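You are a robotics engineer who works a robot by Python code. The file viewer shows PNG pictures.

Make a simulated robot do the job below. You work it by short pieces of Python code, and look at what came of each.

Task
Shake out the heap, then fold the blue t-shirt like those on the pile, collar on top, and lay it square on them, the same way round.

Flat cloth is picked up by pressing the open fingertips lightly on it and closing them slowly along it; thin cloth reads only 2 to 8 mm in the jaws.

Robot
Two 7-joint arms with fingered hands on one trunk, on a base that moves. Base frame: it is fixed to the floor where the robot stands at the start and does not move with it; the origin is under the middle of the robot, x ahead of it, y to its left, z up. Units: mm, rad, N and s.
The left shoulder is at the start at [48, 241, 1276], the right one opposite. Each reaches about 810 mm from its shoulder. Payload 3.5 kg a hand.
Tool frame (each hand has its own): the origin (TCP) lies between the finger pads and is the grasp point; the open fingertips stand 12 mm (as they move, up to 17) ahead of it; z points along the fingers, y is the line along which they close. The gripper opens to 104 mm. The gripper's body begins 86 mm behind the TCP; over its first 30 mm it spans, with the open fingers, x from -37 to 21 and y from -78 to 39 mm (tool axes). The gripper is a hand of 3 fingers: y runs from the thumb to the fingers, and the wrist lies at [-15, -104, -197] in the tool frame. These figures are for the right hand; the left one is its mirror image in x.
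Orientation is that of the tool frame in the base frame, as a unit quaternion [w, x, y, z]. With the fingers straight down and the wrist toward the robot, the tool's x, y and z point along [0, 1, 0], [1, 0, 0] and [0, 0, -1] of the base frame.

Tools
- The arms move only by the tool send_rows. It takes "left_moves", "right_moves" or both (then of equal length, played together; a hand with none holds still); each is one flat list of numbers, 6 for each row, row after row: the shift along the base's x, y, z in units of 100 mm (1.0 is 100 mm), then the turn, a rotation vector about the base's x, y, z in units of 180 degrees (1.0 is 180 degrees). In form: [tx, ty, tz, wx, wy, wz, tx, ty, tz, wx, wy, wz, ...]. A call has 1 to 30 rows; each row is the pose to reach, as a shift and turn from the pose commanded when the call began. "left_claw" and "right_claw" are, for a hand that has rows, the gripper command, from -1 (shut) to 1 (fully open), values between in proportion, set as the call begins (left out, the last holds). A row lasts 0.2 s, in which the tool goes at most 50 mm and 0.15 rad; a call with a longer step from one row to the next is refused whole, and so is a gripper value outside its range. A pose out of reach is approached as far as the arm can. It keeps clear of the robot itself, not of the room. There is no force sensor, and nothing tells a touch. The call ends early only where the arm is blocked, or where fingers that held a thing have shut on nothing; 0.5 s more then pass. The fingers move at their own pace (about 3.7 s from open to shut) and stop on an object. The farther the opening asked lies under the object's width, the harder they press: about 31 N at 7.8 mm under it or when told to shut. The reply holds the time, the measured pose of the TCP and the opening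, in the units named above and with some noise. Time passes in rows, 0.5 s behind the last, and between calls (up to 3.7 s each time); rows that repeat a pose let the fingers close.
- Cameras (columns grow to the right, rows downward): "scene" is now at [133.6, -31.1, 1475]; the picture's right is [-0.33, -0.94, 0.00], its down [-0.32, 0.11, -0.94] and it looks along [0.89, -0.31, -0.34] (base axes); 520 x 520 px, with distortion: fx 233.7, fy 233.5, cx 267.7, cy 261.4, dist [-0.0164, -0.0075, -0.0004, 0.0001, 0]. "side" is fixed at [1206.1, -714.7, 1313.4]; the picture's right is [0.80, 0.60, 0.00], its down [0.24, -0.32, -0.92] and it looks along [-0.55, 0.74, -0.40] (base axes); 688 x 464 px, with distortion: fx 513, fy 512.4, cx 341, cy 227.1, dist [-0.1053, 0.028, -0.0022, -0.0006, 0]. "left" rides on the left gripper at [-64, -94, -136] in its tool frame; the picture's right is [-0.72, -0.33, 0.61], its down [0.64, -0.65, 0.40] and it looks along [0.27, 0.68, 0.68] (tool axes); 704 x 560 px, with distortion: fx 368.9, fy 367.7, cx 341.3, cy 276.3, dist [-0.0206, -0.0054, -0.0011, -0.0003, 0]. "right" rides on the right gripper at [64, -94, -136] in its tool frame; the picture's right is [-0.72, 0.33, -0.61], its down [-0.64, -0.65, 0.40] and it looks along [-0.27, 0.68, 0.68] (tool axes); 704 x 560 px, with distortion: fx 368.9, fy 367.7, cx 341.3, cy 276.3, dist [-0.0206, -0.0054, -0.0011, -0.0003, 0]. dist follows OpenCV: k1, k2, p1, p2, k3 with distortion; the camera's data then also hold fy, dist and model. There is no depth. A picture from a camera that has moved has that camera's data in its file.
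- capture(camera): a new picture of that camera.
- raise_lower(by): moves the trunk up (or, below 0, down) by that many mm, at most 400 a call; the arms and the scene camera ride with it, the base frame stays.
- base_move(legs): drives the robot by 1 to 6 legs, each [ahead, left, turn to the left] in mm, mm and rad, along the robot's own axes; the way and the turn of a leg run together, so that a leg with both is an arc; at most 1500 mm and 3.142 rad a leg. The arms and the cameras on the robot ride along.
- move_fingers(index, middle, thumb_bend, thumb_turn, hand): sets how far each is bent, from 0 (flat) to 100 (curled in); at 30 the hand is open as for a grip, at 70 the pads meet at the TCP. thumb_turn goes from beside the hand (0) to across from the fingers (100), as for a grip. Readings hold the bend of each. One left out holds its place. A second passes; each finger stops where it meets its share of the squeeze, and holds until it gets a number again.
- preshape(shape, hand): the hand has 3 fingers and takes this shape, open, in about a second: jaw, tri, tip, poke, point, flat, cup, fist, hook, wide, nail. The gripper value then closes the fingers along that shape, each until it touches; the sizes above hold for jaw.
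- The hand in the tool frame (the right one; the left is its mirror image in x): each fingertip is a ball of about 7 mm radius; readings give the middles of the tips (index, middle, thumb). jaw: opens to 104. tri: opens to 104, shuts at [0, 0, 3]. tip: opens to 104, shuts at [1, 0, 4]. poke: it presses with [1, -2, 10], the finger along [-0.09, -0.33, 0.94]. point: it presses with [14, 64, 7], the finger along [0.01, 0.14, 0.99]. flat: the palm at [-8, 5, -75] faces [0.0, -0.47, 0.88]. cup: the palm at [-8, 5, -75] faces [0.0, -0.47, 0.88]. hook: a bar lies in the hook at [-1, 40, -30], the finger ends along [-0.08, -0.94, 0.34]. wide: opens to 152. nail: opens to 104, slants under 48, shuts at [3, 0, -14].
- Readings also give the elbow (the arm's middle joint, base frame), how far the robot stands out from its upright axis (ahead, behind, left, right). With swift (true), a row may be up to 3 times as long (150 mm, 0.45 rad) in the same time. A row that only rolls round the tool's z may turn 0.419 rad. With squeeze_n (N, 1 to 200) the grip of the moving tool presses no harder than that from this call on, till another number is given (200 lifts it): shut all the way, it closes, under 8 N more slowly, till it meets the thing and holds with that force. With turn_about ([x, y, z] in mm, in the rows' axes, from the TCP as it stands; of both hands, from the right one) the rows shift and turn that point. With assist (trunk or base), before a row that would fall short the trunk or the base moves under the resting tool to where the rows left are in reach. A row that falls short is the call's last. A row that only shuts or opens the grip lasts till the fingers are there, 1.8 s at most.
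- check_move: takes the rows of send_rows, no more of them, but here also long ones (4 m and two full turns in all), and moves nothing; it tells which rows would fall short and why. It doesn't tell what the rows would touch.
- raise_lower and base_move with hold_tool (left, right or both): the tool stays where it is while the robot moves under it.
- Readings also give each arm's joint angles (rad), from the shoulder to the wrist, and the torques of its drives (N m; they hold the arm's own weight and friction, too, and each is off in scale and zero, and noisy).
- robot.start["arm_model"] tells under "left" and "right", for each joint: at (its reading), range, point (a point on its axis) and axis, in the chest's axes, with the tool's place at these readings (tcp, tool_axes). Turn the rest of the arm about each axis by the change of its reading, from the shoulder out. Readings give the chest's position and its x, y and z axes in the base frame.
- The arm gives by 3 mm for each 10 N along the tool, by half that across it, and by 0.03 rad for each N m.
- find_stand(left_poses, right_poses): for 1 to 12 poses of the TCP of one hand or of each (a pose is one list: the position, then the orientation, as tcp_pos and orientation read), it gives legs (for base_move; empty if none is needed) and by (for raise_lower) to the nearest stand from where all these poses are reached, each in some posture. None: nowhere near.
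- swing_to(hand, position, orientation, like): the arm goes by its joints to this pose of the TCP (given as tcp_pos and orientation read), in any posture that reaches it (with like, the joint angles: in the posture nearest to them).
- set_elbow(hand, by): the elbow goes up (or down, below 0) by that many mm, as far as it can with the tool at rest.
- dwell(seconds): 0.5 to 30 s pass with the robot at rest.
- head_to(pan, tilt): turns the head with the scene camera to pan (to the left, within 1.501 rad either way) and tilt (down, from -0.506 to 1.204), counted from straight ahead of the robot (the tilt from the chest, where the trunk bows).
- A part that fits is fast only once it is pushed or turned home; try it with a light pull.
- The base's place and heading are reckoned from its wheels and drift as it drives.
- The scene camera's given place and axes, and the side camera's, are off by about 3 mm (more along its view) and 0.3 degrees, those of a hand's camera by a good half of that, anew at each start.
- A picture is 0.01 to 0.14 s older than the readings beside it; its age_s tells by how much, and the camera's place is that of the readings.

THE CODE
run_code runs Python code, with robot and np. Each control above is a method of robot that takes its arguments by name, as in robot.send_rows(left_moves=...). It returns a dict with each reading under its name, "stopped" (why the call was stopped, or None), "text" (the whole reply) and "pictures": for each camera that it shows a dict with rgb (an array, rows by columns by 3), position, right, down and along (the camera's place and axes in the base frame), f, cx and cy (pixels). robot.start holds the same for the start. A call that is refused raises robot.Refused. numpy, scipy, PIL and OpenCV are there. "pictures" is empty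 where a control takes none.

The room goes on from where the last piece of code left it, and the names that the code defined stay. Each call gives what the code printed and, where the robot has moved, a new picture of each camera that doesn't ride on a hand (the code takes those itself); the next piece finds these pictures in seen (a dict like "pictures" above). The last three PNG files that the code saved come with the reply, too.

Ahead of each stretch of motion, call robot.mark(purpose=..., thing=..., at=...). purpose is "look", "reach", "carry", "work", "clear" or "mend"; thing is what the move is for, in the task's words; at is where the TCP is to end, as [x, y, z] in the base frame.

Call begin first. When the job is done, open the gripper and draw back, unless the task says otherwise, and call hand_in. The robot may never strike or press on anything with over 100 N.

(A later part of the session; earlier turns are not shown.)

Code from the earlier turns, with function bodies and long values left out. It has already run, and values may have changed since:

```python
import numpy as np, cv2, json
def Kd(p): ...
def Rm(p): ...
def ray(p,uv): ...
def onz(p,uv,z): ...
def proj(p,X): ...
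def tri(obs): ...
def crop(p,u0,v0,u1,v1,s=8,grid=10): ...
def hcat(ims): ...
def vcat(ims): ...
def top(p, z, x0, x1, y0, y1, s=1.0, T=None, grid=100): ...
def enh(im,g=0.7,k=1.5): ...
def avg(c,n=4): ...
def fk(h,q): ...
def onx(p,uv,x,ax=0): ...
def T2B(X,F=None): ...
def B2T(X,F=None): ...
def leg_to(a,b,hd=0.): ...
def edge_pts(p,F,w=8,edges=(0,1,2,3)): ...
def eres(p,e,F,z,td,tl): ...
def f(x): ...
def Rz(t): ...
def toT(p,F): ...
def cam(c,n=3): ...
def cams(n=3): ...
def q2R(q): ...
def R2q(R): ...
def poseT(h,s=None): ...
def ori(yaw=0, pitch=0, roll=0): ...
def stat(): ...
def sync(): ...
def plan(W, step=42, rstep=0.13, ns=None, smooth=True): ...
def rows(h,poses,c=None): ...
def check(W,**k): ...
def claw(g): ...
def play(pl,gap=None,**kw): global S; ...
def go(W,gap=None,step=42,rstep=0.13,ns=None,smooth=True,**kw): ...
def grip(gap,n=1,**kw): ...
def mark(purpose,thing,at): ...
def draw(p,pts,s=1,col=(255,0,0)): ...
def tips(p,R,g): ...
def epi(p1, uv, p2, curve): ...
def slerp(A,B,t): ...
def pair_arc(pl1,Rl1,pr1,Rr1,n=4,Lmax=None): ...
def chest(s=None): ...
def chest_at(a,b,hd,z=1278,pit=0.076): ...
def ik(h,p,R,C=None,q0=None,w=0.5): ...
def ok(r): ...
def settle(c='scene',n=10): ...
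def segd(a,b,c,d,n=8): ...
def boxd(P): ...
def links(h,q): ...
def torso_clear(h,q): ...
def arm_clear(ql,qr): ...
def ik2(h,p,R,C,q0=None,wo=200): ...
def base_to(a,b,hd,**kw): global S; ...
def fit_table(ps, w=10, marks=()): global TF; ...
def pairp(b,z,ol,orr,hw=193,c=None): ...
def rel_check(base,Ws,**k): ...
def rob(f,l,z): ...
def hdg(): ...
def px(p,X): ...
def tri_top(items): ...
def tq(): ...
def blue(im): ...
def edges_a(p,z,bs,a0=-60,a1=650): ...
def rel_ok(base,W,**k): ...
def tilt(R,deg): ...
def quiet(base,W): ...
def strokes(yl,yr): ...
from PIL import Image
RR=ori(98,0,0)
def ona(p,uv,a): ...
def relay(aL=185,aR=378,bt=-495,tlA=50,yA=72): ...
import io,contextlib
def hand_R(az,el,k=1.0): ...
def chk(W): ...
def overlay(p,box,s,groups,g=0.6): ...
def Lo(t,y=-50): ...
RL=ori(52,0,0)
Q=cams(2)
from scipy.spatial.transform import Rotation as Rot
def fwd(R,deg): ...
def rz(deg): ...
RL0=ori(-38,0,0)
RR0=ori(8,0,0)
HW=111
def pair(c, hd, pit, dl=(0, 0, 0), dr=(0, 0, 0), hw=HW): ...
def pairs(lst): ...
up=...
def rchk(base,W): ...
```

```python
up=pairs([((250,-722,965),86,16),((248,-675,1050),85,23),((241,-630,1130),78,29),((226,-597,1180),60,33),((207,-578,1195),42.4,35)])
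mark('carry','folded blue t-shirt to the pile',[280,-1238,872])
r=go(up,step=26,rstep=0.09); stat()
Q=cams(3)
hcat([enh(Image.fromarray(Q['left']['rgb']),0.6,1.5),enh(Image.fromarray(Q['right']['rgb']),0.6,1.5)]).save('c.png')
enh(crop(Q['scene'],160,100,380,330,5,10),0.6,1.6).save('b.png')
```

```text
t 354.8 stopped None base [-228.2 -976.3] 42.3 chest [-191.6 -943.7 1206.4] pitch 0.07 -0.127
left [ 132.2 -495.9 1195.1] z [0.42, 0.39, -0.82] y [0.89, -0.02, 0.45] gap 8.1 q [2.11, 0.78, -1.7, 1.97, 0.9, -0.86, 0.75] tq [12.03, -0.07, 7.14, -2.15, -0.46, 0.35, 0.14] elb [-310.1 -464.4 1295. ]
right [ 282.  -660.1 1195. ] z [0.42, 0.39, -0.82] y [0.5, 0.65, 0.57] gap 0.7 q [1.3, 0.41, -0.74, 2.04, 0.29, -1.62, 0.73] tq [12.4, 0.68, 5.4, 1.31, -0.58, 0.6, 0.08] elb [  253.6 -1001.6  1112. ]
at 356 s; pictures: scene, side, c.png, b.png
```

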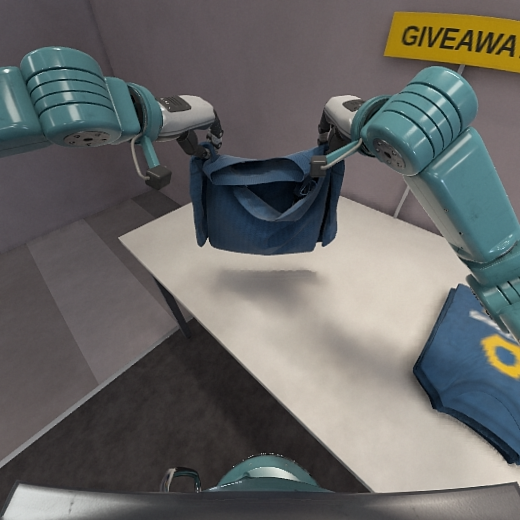

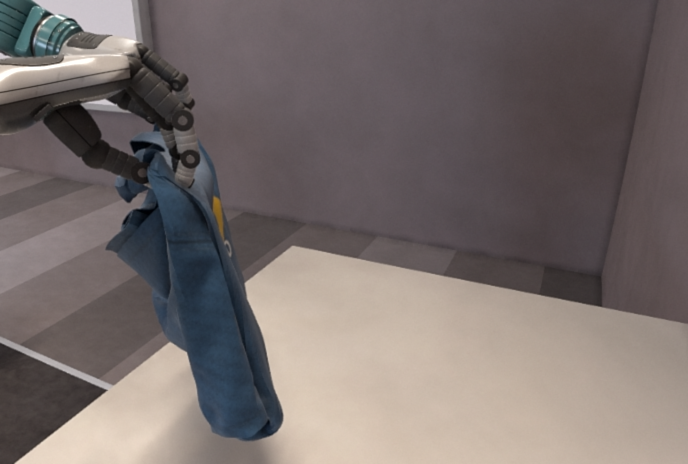

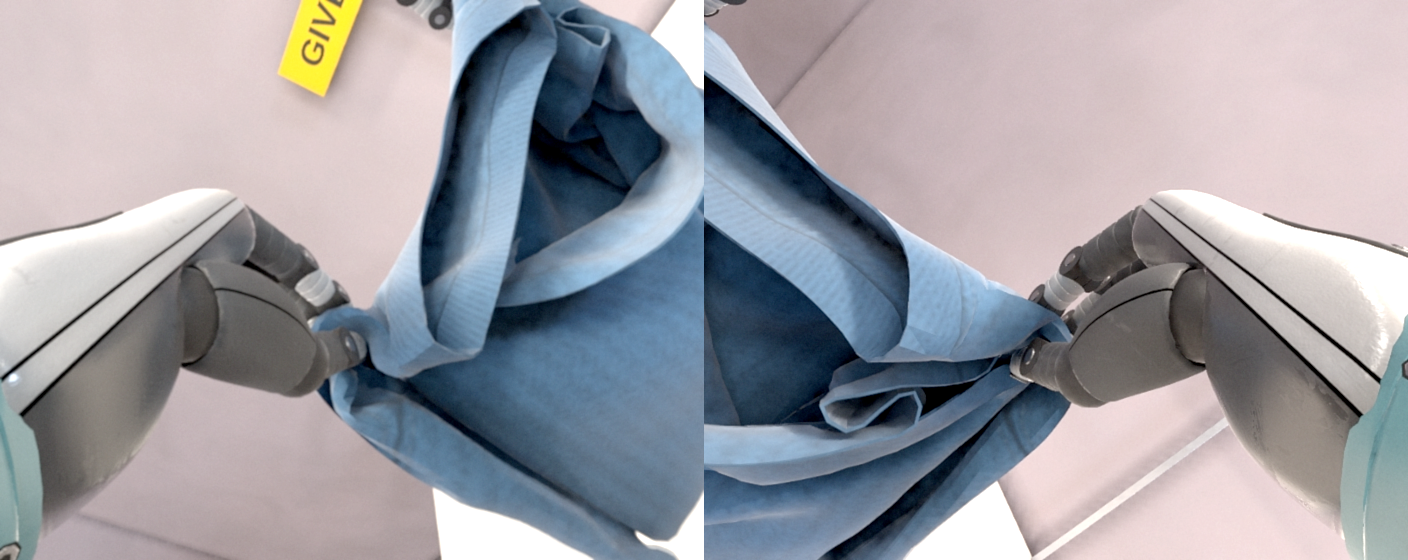

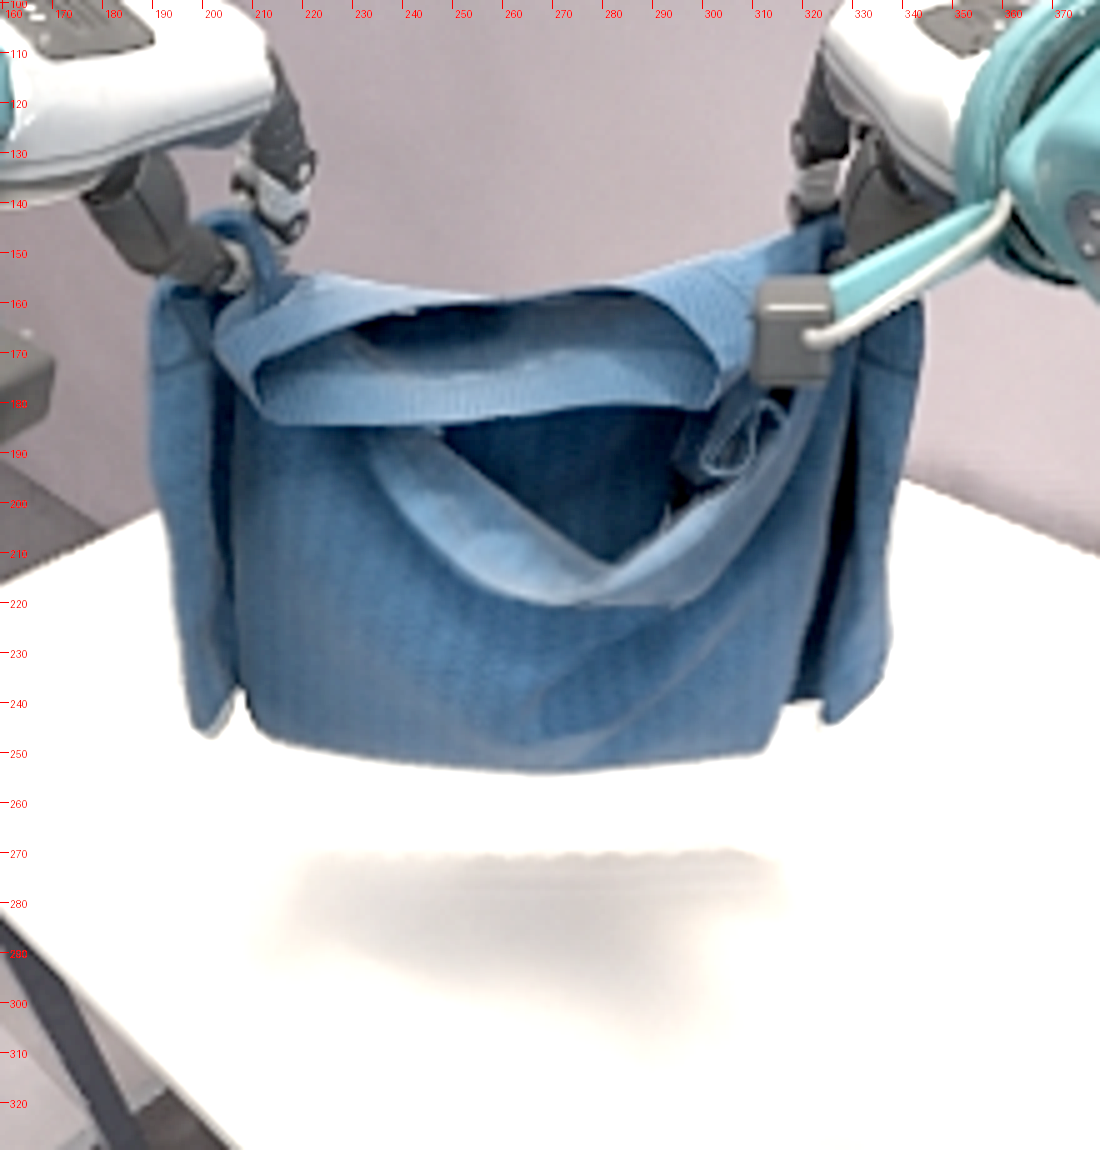

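```python
r=base_to(-226,-1127,0); stat()
Q=cams(1); fit_table([Q['scene']['raw']],w=14); sync(); stat()
Q=cams(3)
enh(top(Q['scene'],853,100,650,-1360,-900,2.0,grid=50)).save('a.png')
hcat([enh(Image.fromarray(Q['left']['rgb']),0.6,1.5),enh(Image.fromarray(Q['right']['rgb']),0.6,1.5)]).save('c.png')
enh(crop(Q['scene'],150,100,390,360,4,10),0.6,1.6).save('b.png')
```

```text
leg [-53.544, -144.6, -0.739]
t 359.7 stopped None base [ -223.5 -1124.2] -0.9 chest [ -178.1 -1127.1  1206.4] pitch 0.124 -0.127
left [  364.4 -1022.3  1195. ] z [0.58, -0.01, -0.82] y [0.63, -0.63, 0.45] gap 7.9 q [2.11, 0.79, -1.7, 1.97, 0.9, -0.85, 0.75] tq [12.27, -0.08, 7.1, -2.22, -0.38, 0.44, 0.12] elb [  62.7 -695.6 1294. ]
right [  361.8 -1244.3  1195. ] z [0.58, -0.0, -0.82] y [0.81, 0.13, 0.57] gap 0.0 q [1.3, 0.41, -0.75, 2.04, 0.29, -1.63, 0.73] tq [12.36, 0.15, 5.1, 1.35, -0.66, 0.6, 0.1] elb [  106.8 -1473.1  1112. ]
table [425.2 104.  239.3] n [[3, 37, 66, 39]] med 0.14 base shift [ 0.3 -2.6] dth -0.45
t 359.7 stopped None base [ -223.1 -1126.7] -0.4 chest [ -177.7 -1129.3  1206.4] pitch 0.124 -0.127
left [  363.9 -1020.2  1195. ] z [0.58, -0.01, -0.82] y [0.64, -0.62, 0.45] gap 7.9 q [2.11, 0.79, -1.7, 1.97, 0.9, -0.85, 0.75] tq [12.27, -0.08, 7.1, -2.22, -0.38, 0.44, 0.12] elb [  59.6 -696.  1294. ]
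right [  363.1 -1242.3  1195. ] z [0.58, 0.0, -0.82] y [0.81, 0.13, 0.57] gap 0.0 q [1.3, 0.41, -0.75, 2.04, 0.29, -1.63, 0.73] tq [12.36, 0.15, 5.1, 1.35, -0.66, 0.6, 0.1] elb [  109.9 -1473.   1112. ]
at 361 s; pictures: scene, side, a.png, c.png, b.png
```

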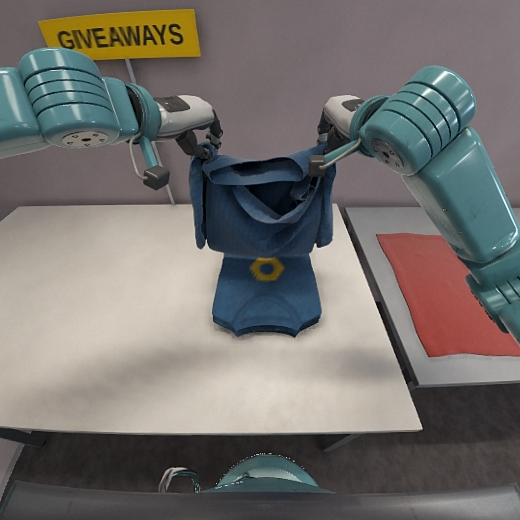

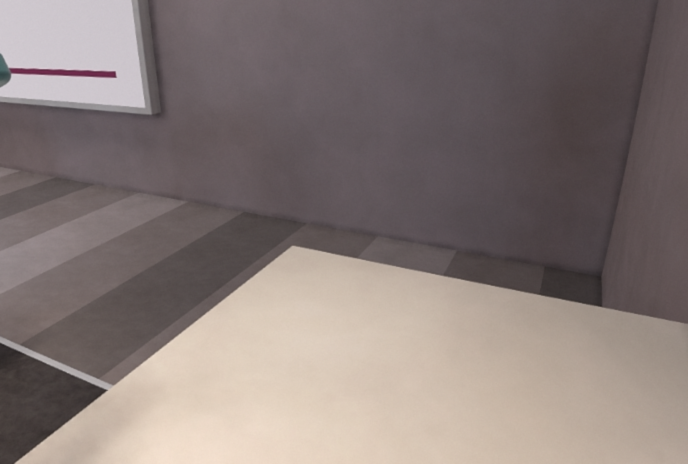

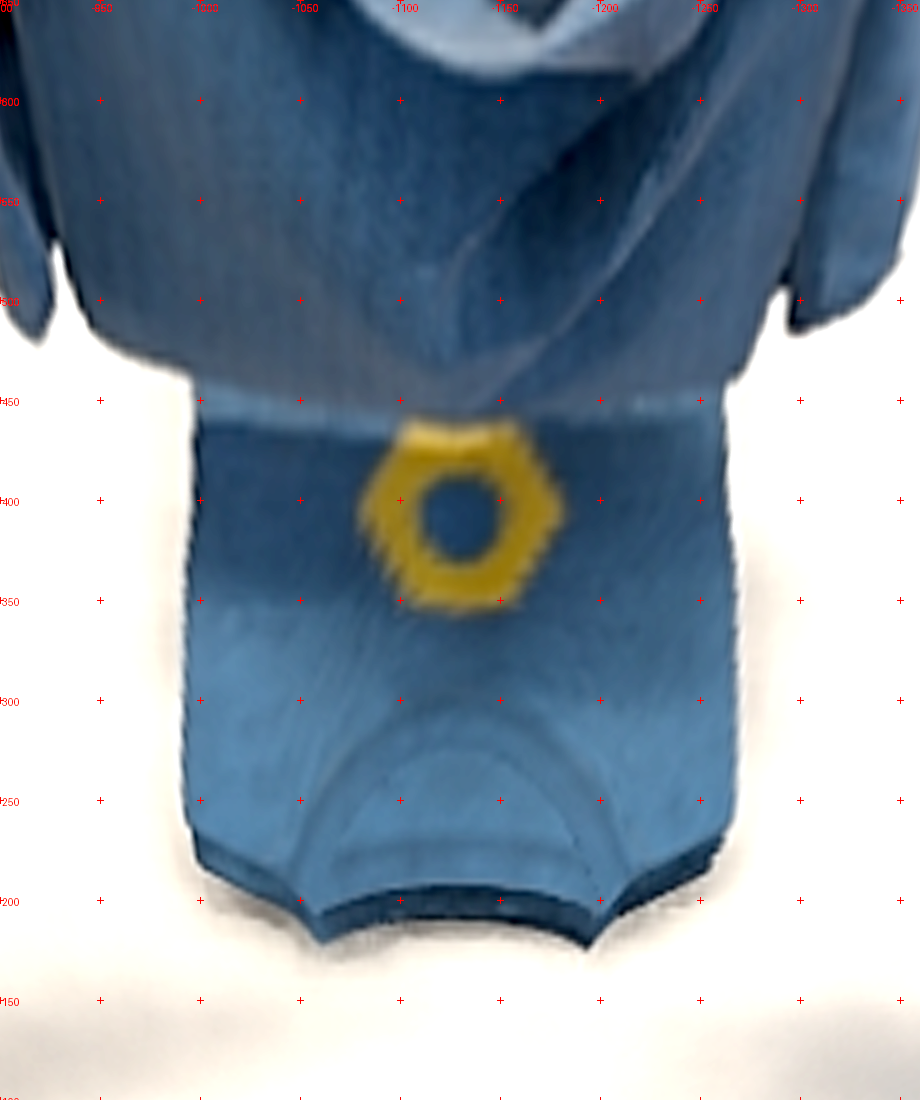

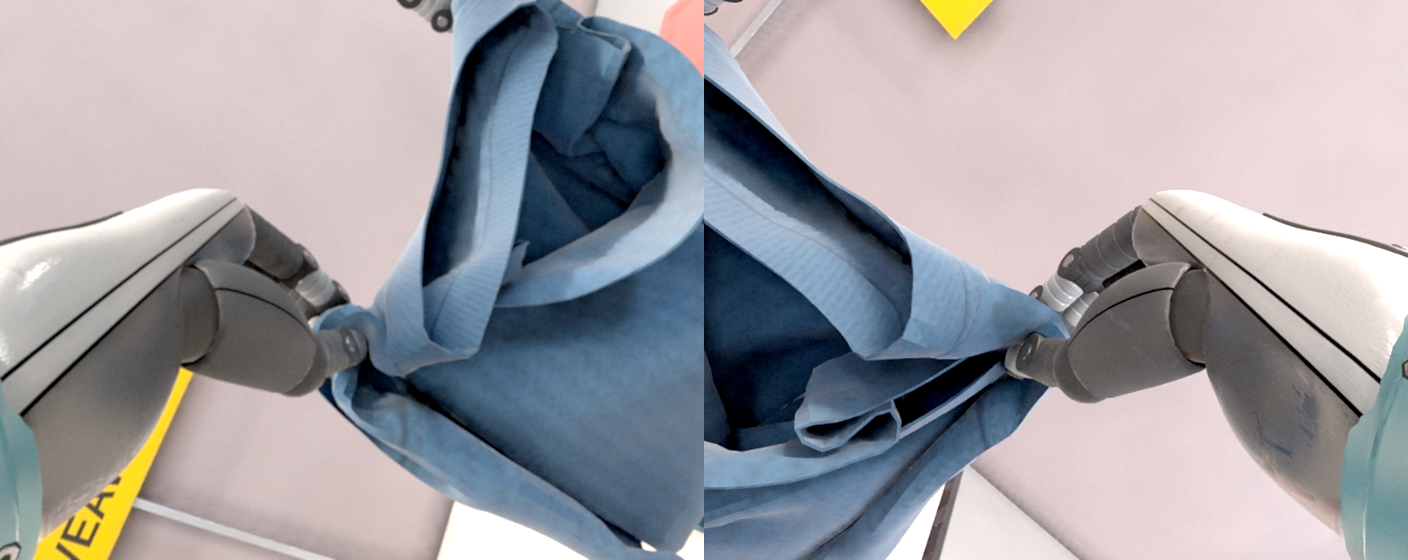

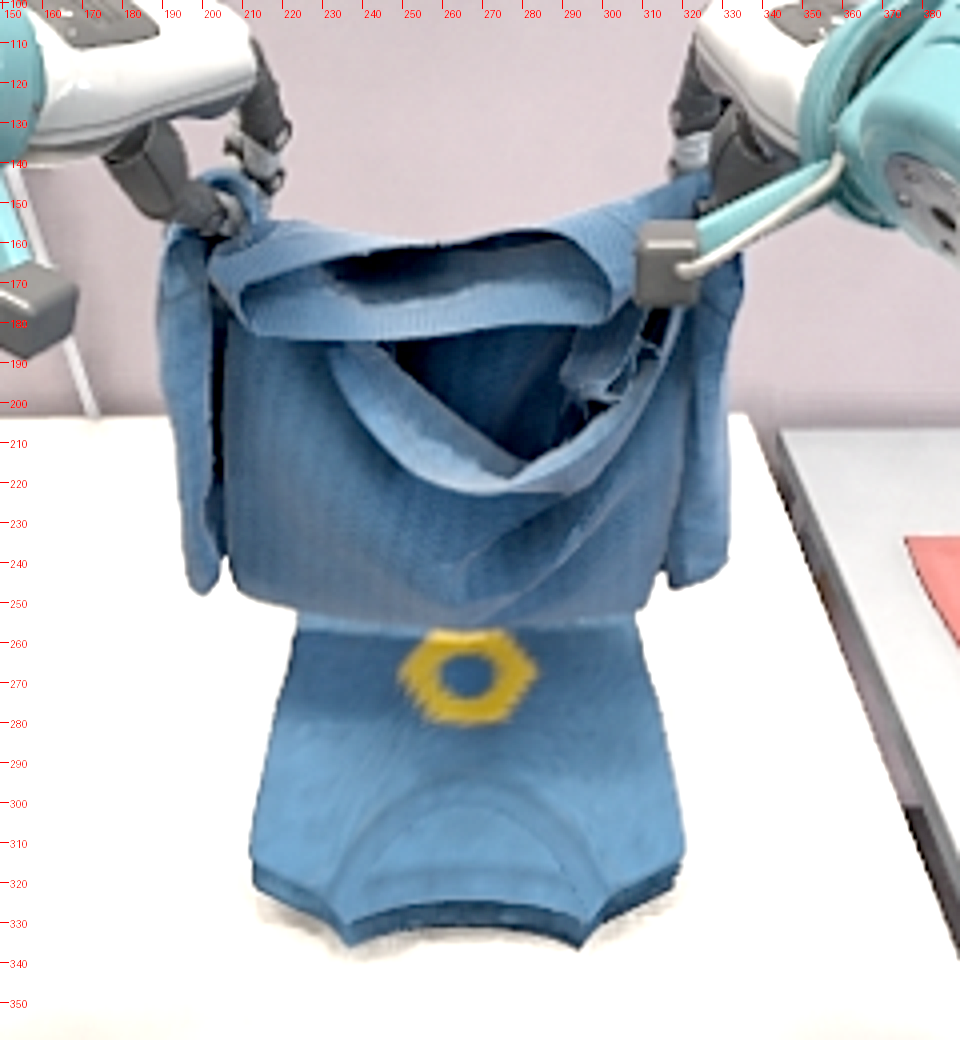

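```python
BC=-1148
dn=pairs([((440,-1140,1190),0,44),((510,BC,1172),0,52),((530,BC,1145),0,53),((520,BC,1112),0,52),((478,BC,1086),0,48),((428,BC,1050),0,43)])
s=chk(dn); print(s)
if 'every row' in s:
    r=go(dn,step=22,rstep=0.09); stat()
    Q=cams(2)
    enh(top(Q['scene'],858,100,650,-1360,-900,2.0,grid=50)).save('a.png')
    hcat([enh(Image.fromarray(Q['left']['rgb']),0.6,1.5),enh(Image.fromarray(Q['right']['rgb']),0.6,1.5)]).save('c.png')
    enh(crop(Q['scene'],170,140,370,350,5,10),0.6,1.6).save('b.png')
```

```text
10 rows: every row is in reach
t 364.9 stopped None base [ -223.  -1126.8] -0.4 chest [ -177.6 -1129.1  1206.6] pitch 0.124 -0.127
left [  427.9 -1036.4  1049.7] z [0.68, 0.0, -0.73] y [0.58, -0.61, 0.54] gap 7.7 q [1.58, 0.68, -1.61, 1.8, 0.17, -0.74, 0.97] tq [14.42, 1.25, 7.26, -0.05, -0.38, 0.31, 0.06] elb [  95.2 -723.2 1173. ]
right [  428.1 -1259.2  1049.8] z [0.69, -0.0, -0.73] y [0.72, 0.14, 0.68] gap 0.0 q [0.92, 0.47, -0.81, 1.85, -0.12, -1.05, 0.84] tq [11.97, 0.5, 5.34, 3.24, -0.48, 0.43, 0.09] elb [   51.8 -1487.7  1022. ]
at 366 s; pictures: scene, side, a.png, c.png, b.png
```

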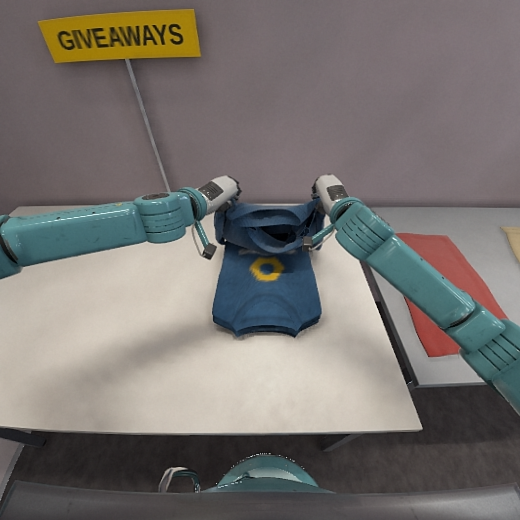

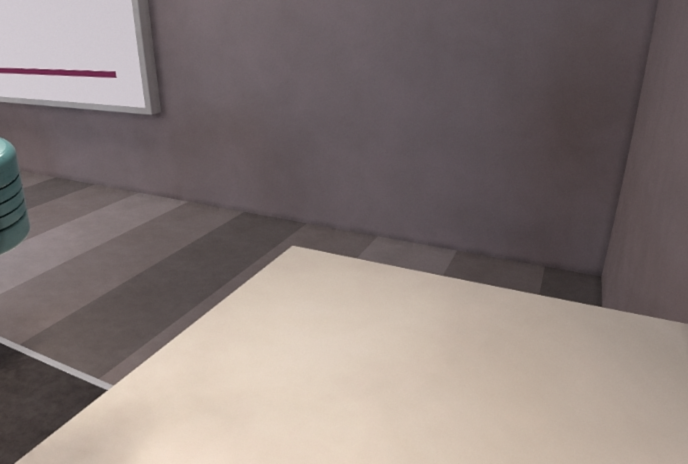

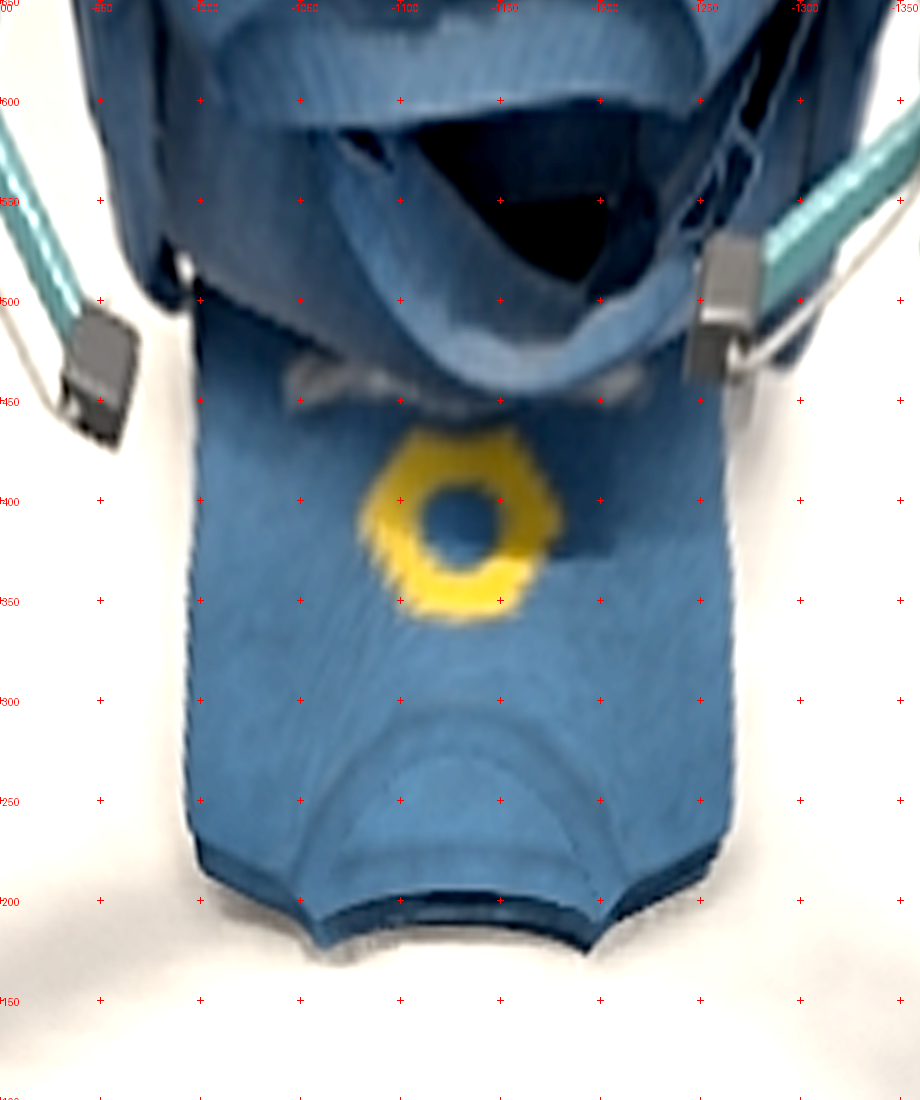

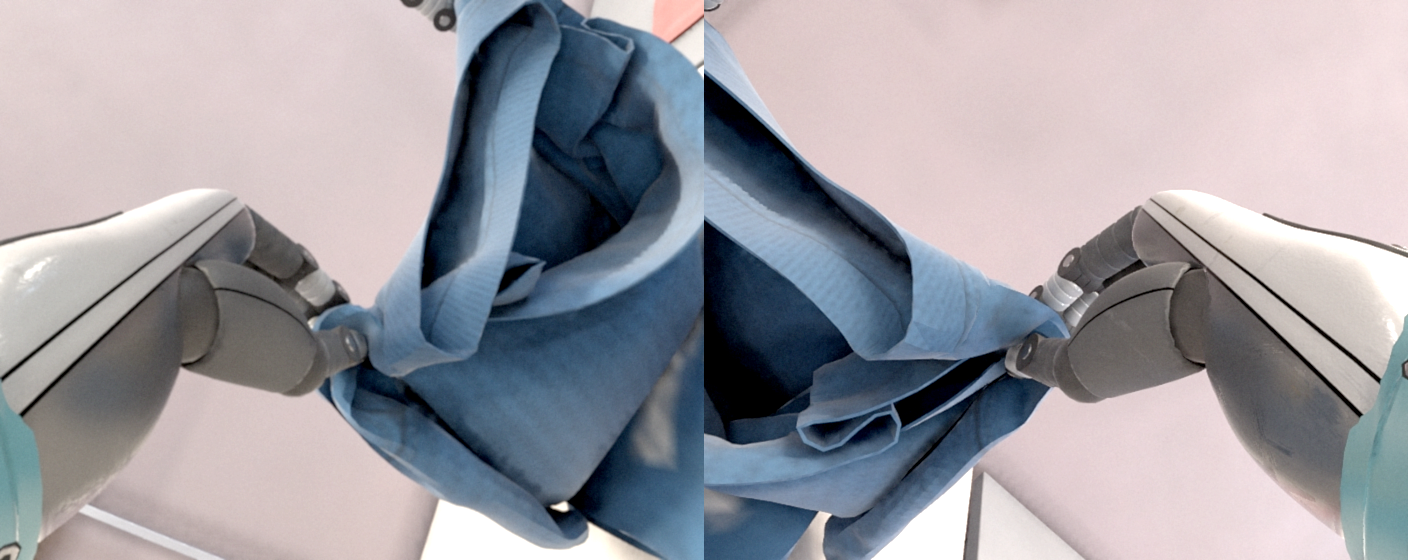

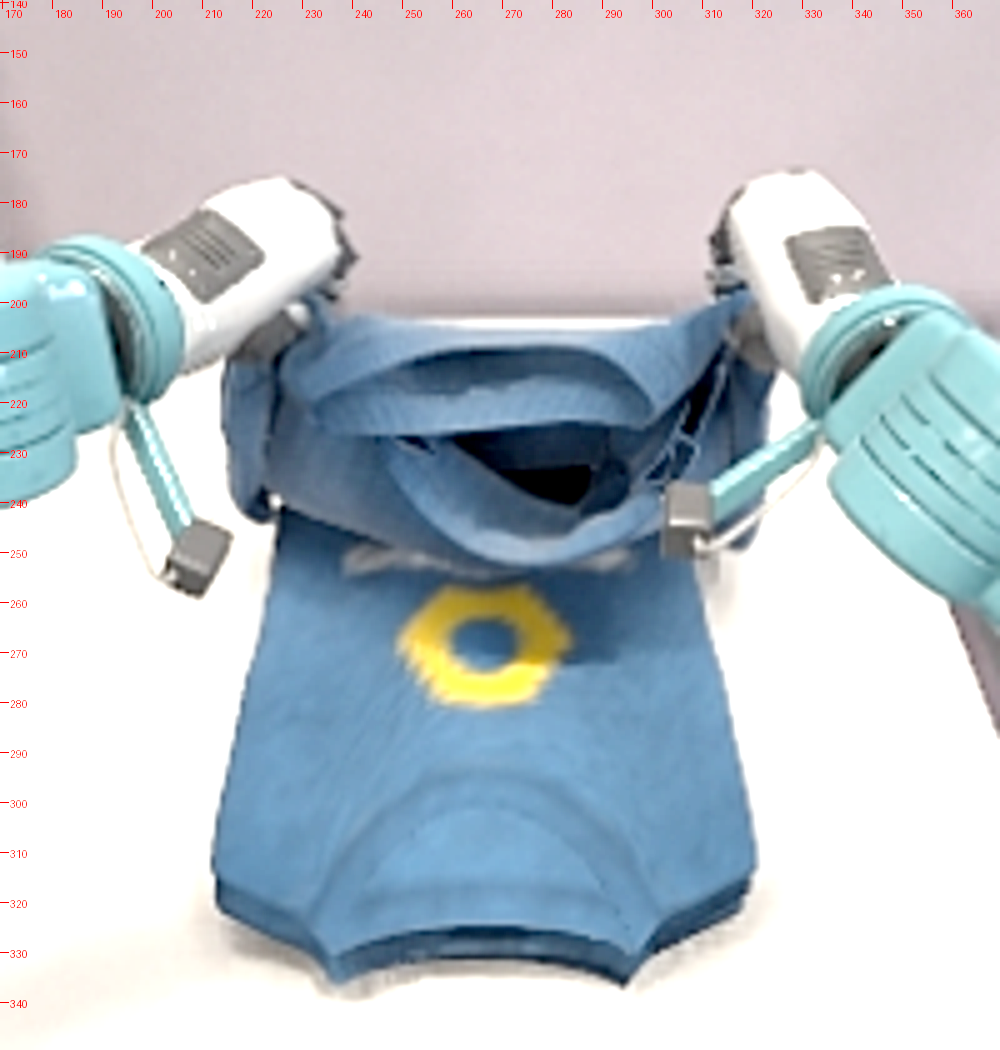

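```python
dn=pairs([((372,BC+1,1006),0,36),((333,BC+2,960),0,29),((310,BC+2,920),0,23)])
s=chk(dn); print(s)
if 'every row' in s:
    r=go(dn,step=20,rstep=0.09); stat()
    Q=cams(2)
    enh(top(Q['scene'],868,100,650,-1360,-900,2.0,grid=50)).save('a.png')
    hcat([enh(Image.fromarray(Q['left']['rgb']),0.6,1.5),enh(Image.fromarray(Q['right']['rgb']),0.6,1.5)]).save('c.png')
    enh(crop(Q['scene'],170,170,370,350,5,10),0.6,1.6).save('b.png')
```

```text
6 rows: every row is in reach
t 369.0 stopped None base [ -223.1 -1126.7] -0.4 chest [ -177.7 -1129.1  1206.4] pitch 0.124 -0.127
left [  310.8 -1034.8   920.5] z [0.39, 0.0, -0.92] y [0.73, -0.62, 0.31] gap 7.9 q [1.42, 0.76, -1.69, 2.03, 0.28, -0.88, 1.02] tq [12.29, 1.71, 6.81, 1.03, -0.17, 0.43, 0.05] elb [  71.5 -702.  1135. ]
right [  310.  -1256.7   920.1] z [0.39, -0.0, -0.92] y [0.91, 0.14, 0.39] gap 0.0 q [0.66, 0.55, -0.87, 2.09, -0.03, -1.29, 0.87] tq [8.43, 1.8, 4.59, 3.92, -0.45, 0.4, 0.11] elb [   -8.3 -1510.1   982. ]
at 369 s; pictures: scene, side, a.png, c.png, b.png
```

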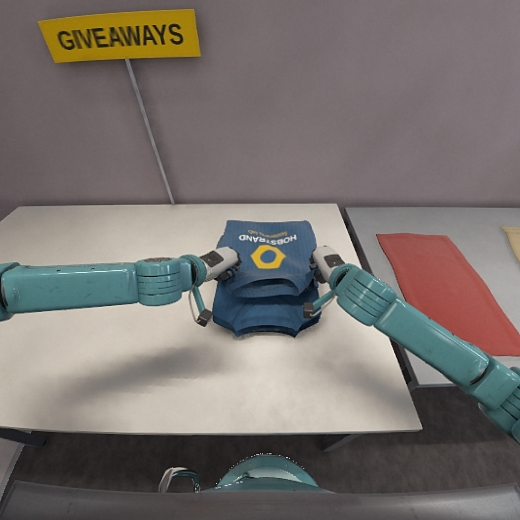

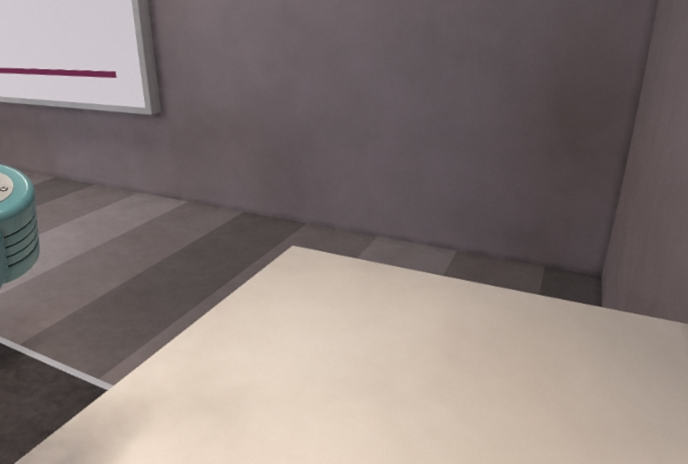

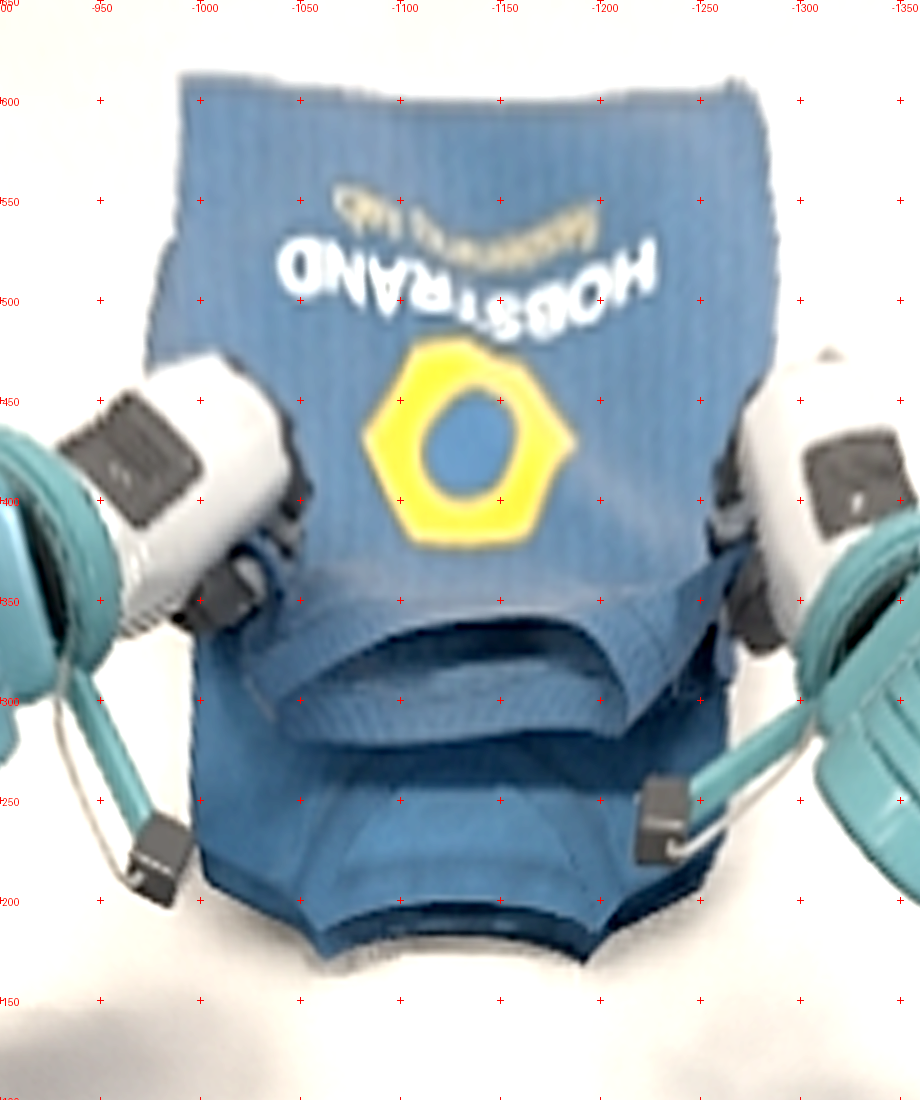

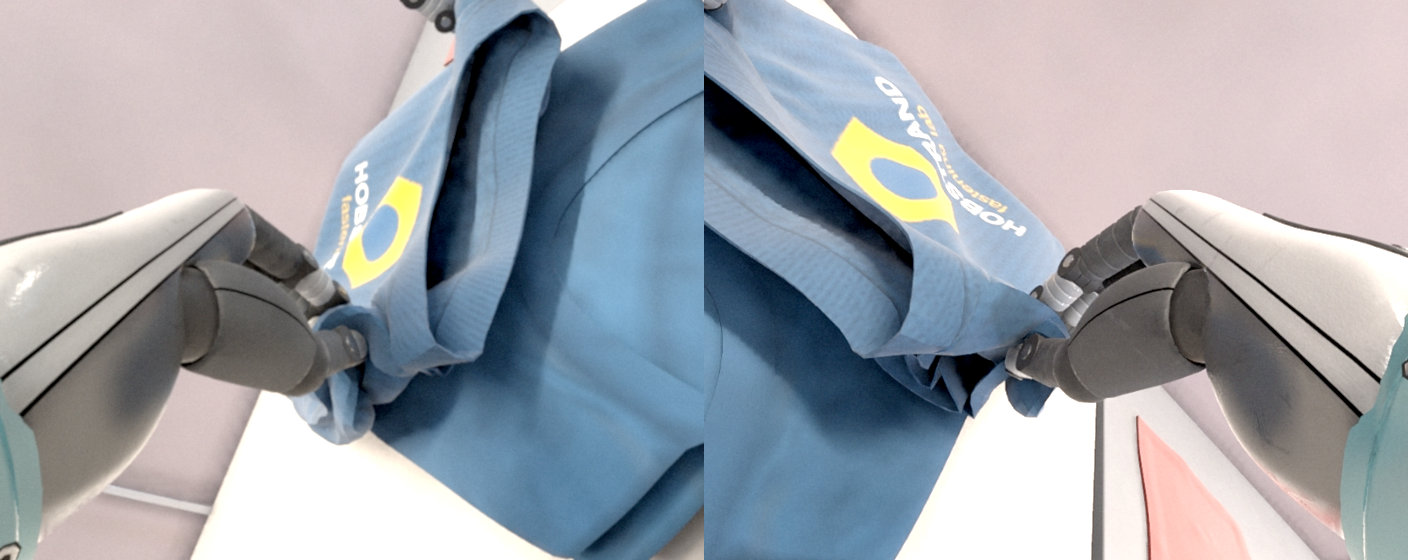

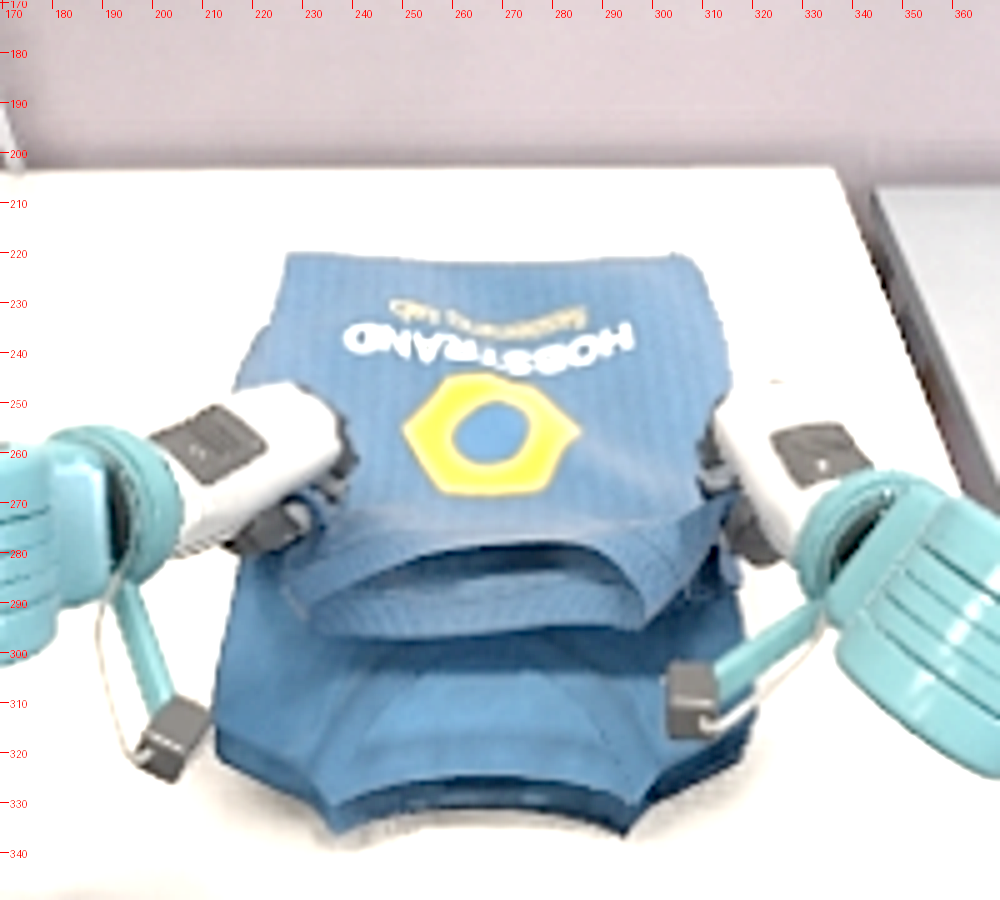

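```python
def yellow_c(p,box):
    u0,v0,u1,v1=box; im=p['rgb'][v0:v1,u0:u1].astype(float)
    m=((im[...,0]-im[...,2])>45)&(im[...,1]>im[...,2]+30)
    import scipy.ndimage as ni
    lab,n=ni.label(m); k=np.argmax([(lab==i+1).sum() for i in range(n)])+1
    f=ni.binary_fill_holes(lab==k); h=f&~(lab==k)
    c=ni.center_of_mass(h); return (c[1]+u0,c[0]+v0)
cs=yellow_c(Q['scene'],(240,240,295,275)); cl=yellow_c(Q['left'],(330,160,440,300)); cr=yellow_c(Q['right'],(110,100,270,245))
print(cs,cl,cr,tri([(Q['scene'],cs),(Q['left'],cl),(Q['right'],cr)]))
hcat([enh(crop(Q['left'],280,20,480,300,3,20),0.6,1.5),enh(crop(Q['right'],40,0,400,280,3,20),0.6,1.5)]).save('a.png')
for z in (860,875,890,905):
    print(z,[np.round(onz(Q['scene'],uv,z)) for uv in [(227,220.3),(266,222),(306,220.5)]])
```

```text
scipy/ndimage/_measurements.py:1550: RuntimeWarning: invalid value encountered in scalar divide
  results = [sum_labels(input * grids[dir].astype(float), labels, index) / normalizer
(np.float64(267.8616352201258), np.float64(256.20754716981133)) (np.float64(nan), np.float64(nan)) (np.float64(198.76779846659366), np.float64(179.35432639649508)) (array([nan, nan, nan]), [nan, nan, nan])
860 [array([ 621., -989.,  860.]), array([  610., -1129.,   860.]), array([  618., -1274.,   860.])]
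875 [array([ 600., -993.,  875.]), array([  589., -1129.,   875.]), array([  597., -1269.,   875.])]
890 [array([ 580., -997.,  890.]), array([  569., -1129.,   890.]), array([  576., -1265.,   890.])]
905 [array([  559., -1001.,   905.]), array([  548., -1130.,   905.]), array([  556., -1261.,   905.])]
at 369 s; pictures: a.png
```

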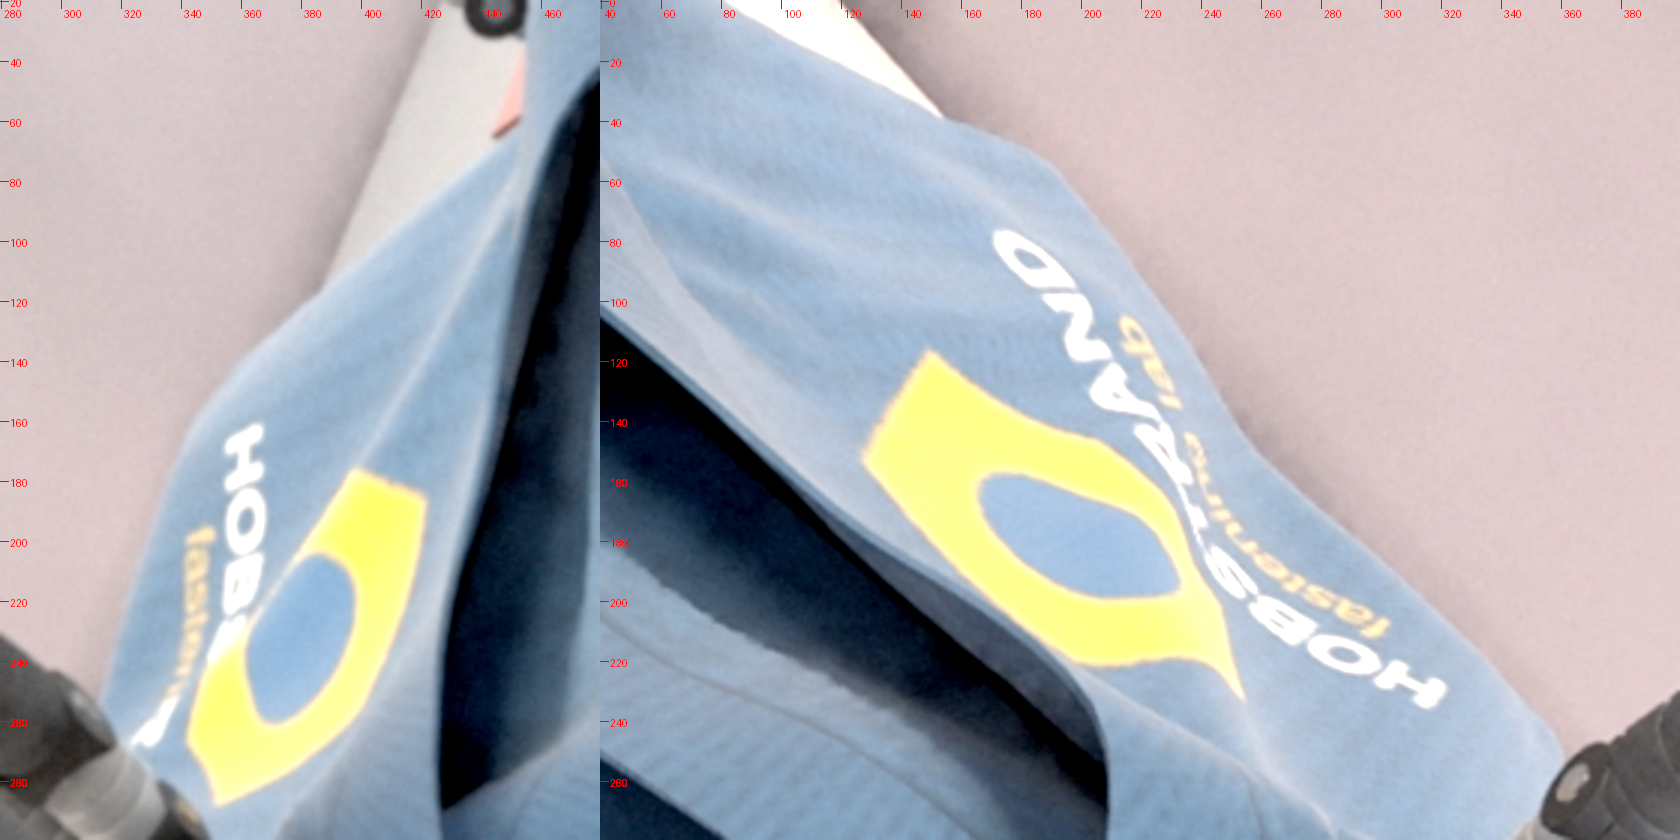

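```python
print('hex',tri([(Q['scene'],cs),(Q['left'],(380,232)),(Q['right'],cr)]))
print('H',tri([(Q['scene'],(294,236.5)),(Q['left'],(361,163)),(Q['right'],(318,231))]))
print('D',tri([(Q['scene'],(239,237)),(Q['right'],(174,78))]))
print('fold left',tri([(Q['scene'],(227.3,220.4)),(Q['right'],(187,53))]))
print('fold right',tri([(Q['scene'],(307,221)),(Q['left'],(345,155)),(Q['right'],(358,245))]))
print('collar tipL',tri([(Q['scene'],(231,292.5)),(Q['left'],(478,357))]))
print('collar tipR',tri([(Q['scene'],(297.5,295)),(Q['right'],(157,352))]))
```

```text
hex (array([  411. , -1134.8,   883.8]), [0.4334464167280232, 1.5260632798743163, 1.5341946357854])
H (array([  479.6, -1218. ,   900.6]), [2.81025139469325, 1.546634165485569, 2.881173098432807])
D (array([  485.2, -1045.3,   894.6]), [0.4262812701263599, 0.4262812701264089])
fold left (array([ 570.4, -998.9,  895.2]), [1.226415602112856, 1.2264156021127919])
fold right (array([  563.9, -1265.8,   897.5]), [0.6320202581073769, 2.464864418676449, 1.9195345278176712])
collar tipL (array([  265.7, -1045.7,   897.1]), [5.101247712755128, 5.10124771275514])
collar tipR (array([  262.8, -1205.2,   896.3]), [0.24539874262479977, 0.2453987426247015])
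at 369 s; pictures: none, as the robot has not moved
```

```python
dn=pairs([((292,BC+1,900),0,17),((279,BC,884),0,12),((275,BC,875),0,8)])
s=chk(dn); print(s)
if 'every row' in s:
    r=go(dn,step=12,rstep=0.07); stat()
    Qf=cams(1)
    mark('clear','folded blue t-shirt on the pile',[245,-1262,940])
    (pl,Rl),(pr,Rr)=pair((275,BC,875),0,8)
    yl=Rl[:,1]*[1,1,0]; yr_=Rr[:,1]*[1,1,0]
    N=8
    PL=[(pl-yl*22*(i+1)/N+[0,0,0.4*(i+1)],Rl) for i in range(N)]; PR=[(pr-yr_*22*(i+1)/N+[0,0,0.4*(i+1)],Rr) for i in range(N)]
    PL+=[(PL[-1][0]+np.array([-2,1,12.])*k,Rl) for k in (1,2,3.5,5.5)]; PR+=[(PR[-1][0]+np.array([-2,0,12.])*k,Rr) for k in (1,2,3.5,5.5)]
    r=play({'left':PL,'right':PR},gap={'left':52,'right':48}); stat()
    Q=cams(3)
    enh(top(Q['scene'],878,100,650,-1360,-900,2.0,grid=50)).save('a.png')
    hcat([enh(Image.fromarray(Q['left']['rgb']),0.6,1.5),enh(Image.fromarray(Q['right']['rgb']),0.6,1.5)]).save('c.png')
    enh(crop(Q['scene'],170,190,370,360,6,10),0.6,1.6).save('b.png')
```

```text
3 rows: every row is in reach
t 371.0 stopped None base [ -223.  -1126.8] -0.5 chest [ -177.9 -1129.2  1206.4] pitch 0.123 -0.127
left [  275.9 -1036.8   876.7] z [0.14, -0.0, -0.99] y [0.78, -0.62, 0.11] gap 8.1 q [1.46, 0.73, -1.77, 1.97, 0.58, -0.82, 0.96] tq [10.6, 1.55, 4.7, 0.85, 0.5, 0.26, 0.07] elb [  79.8 -710.2 1141. ]
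right [  276.4 -1259.3   878.8] z [0.15, 0.0, -0.99] y [0.98, 0.14, 0.15] gap 0.0 q [0.67, 0.55, -0.86, 2.06, 0.2, -1.4, 0.84] tq [5.53, 1.28, 1.57, 2.31, 0.97, -0.53, 0.07] elb [   -6.3 -1510.6   983. ]
t 373.9 stopped None base [ -223.1 -1126.7] -0.4 chest [ -177.3 -1129.3  1205.3] pitch 0.125 -0.128
left [  247.  -1017.6   944.2] z [0.13, -0.0, -0.99] y [0.78, -0.62, 0.11] gap 52.4 q [1.61, 0.86, -1.74, 2.19, 0.74, -0.93, 0.93] tq [11.7, 1.98, 6.57, 0.5, -0.05, 0.33, 0.12] elb [  61.7 -679.  1179. ]
right [  241.6 -1262.1   943.4] z [0.14, -0.0, -0.99] y [0.98, 0.14, 0.14] gap 48.4 q [0.74, 0.57, -0.81, 2.28, 0.3, -1.66, 0.86] tq [9.12, 1.24, 4.75, 3.21, -0.35, 0.34, 0.08] elb [    7.5 -1517.    997. ]
at 374 s; pictures: scene, side, a.png, c.png, b.png
```

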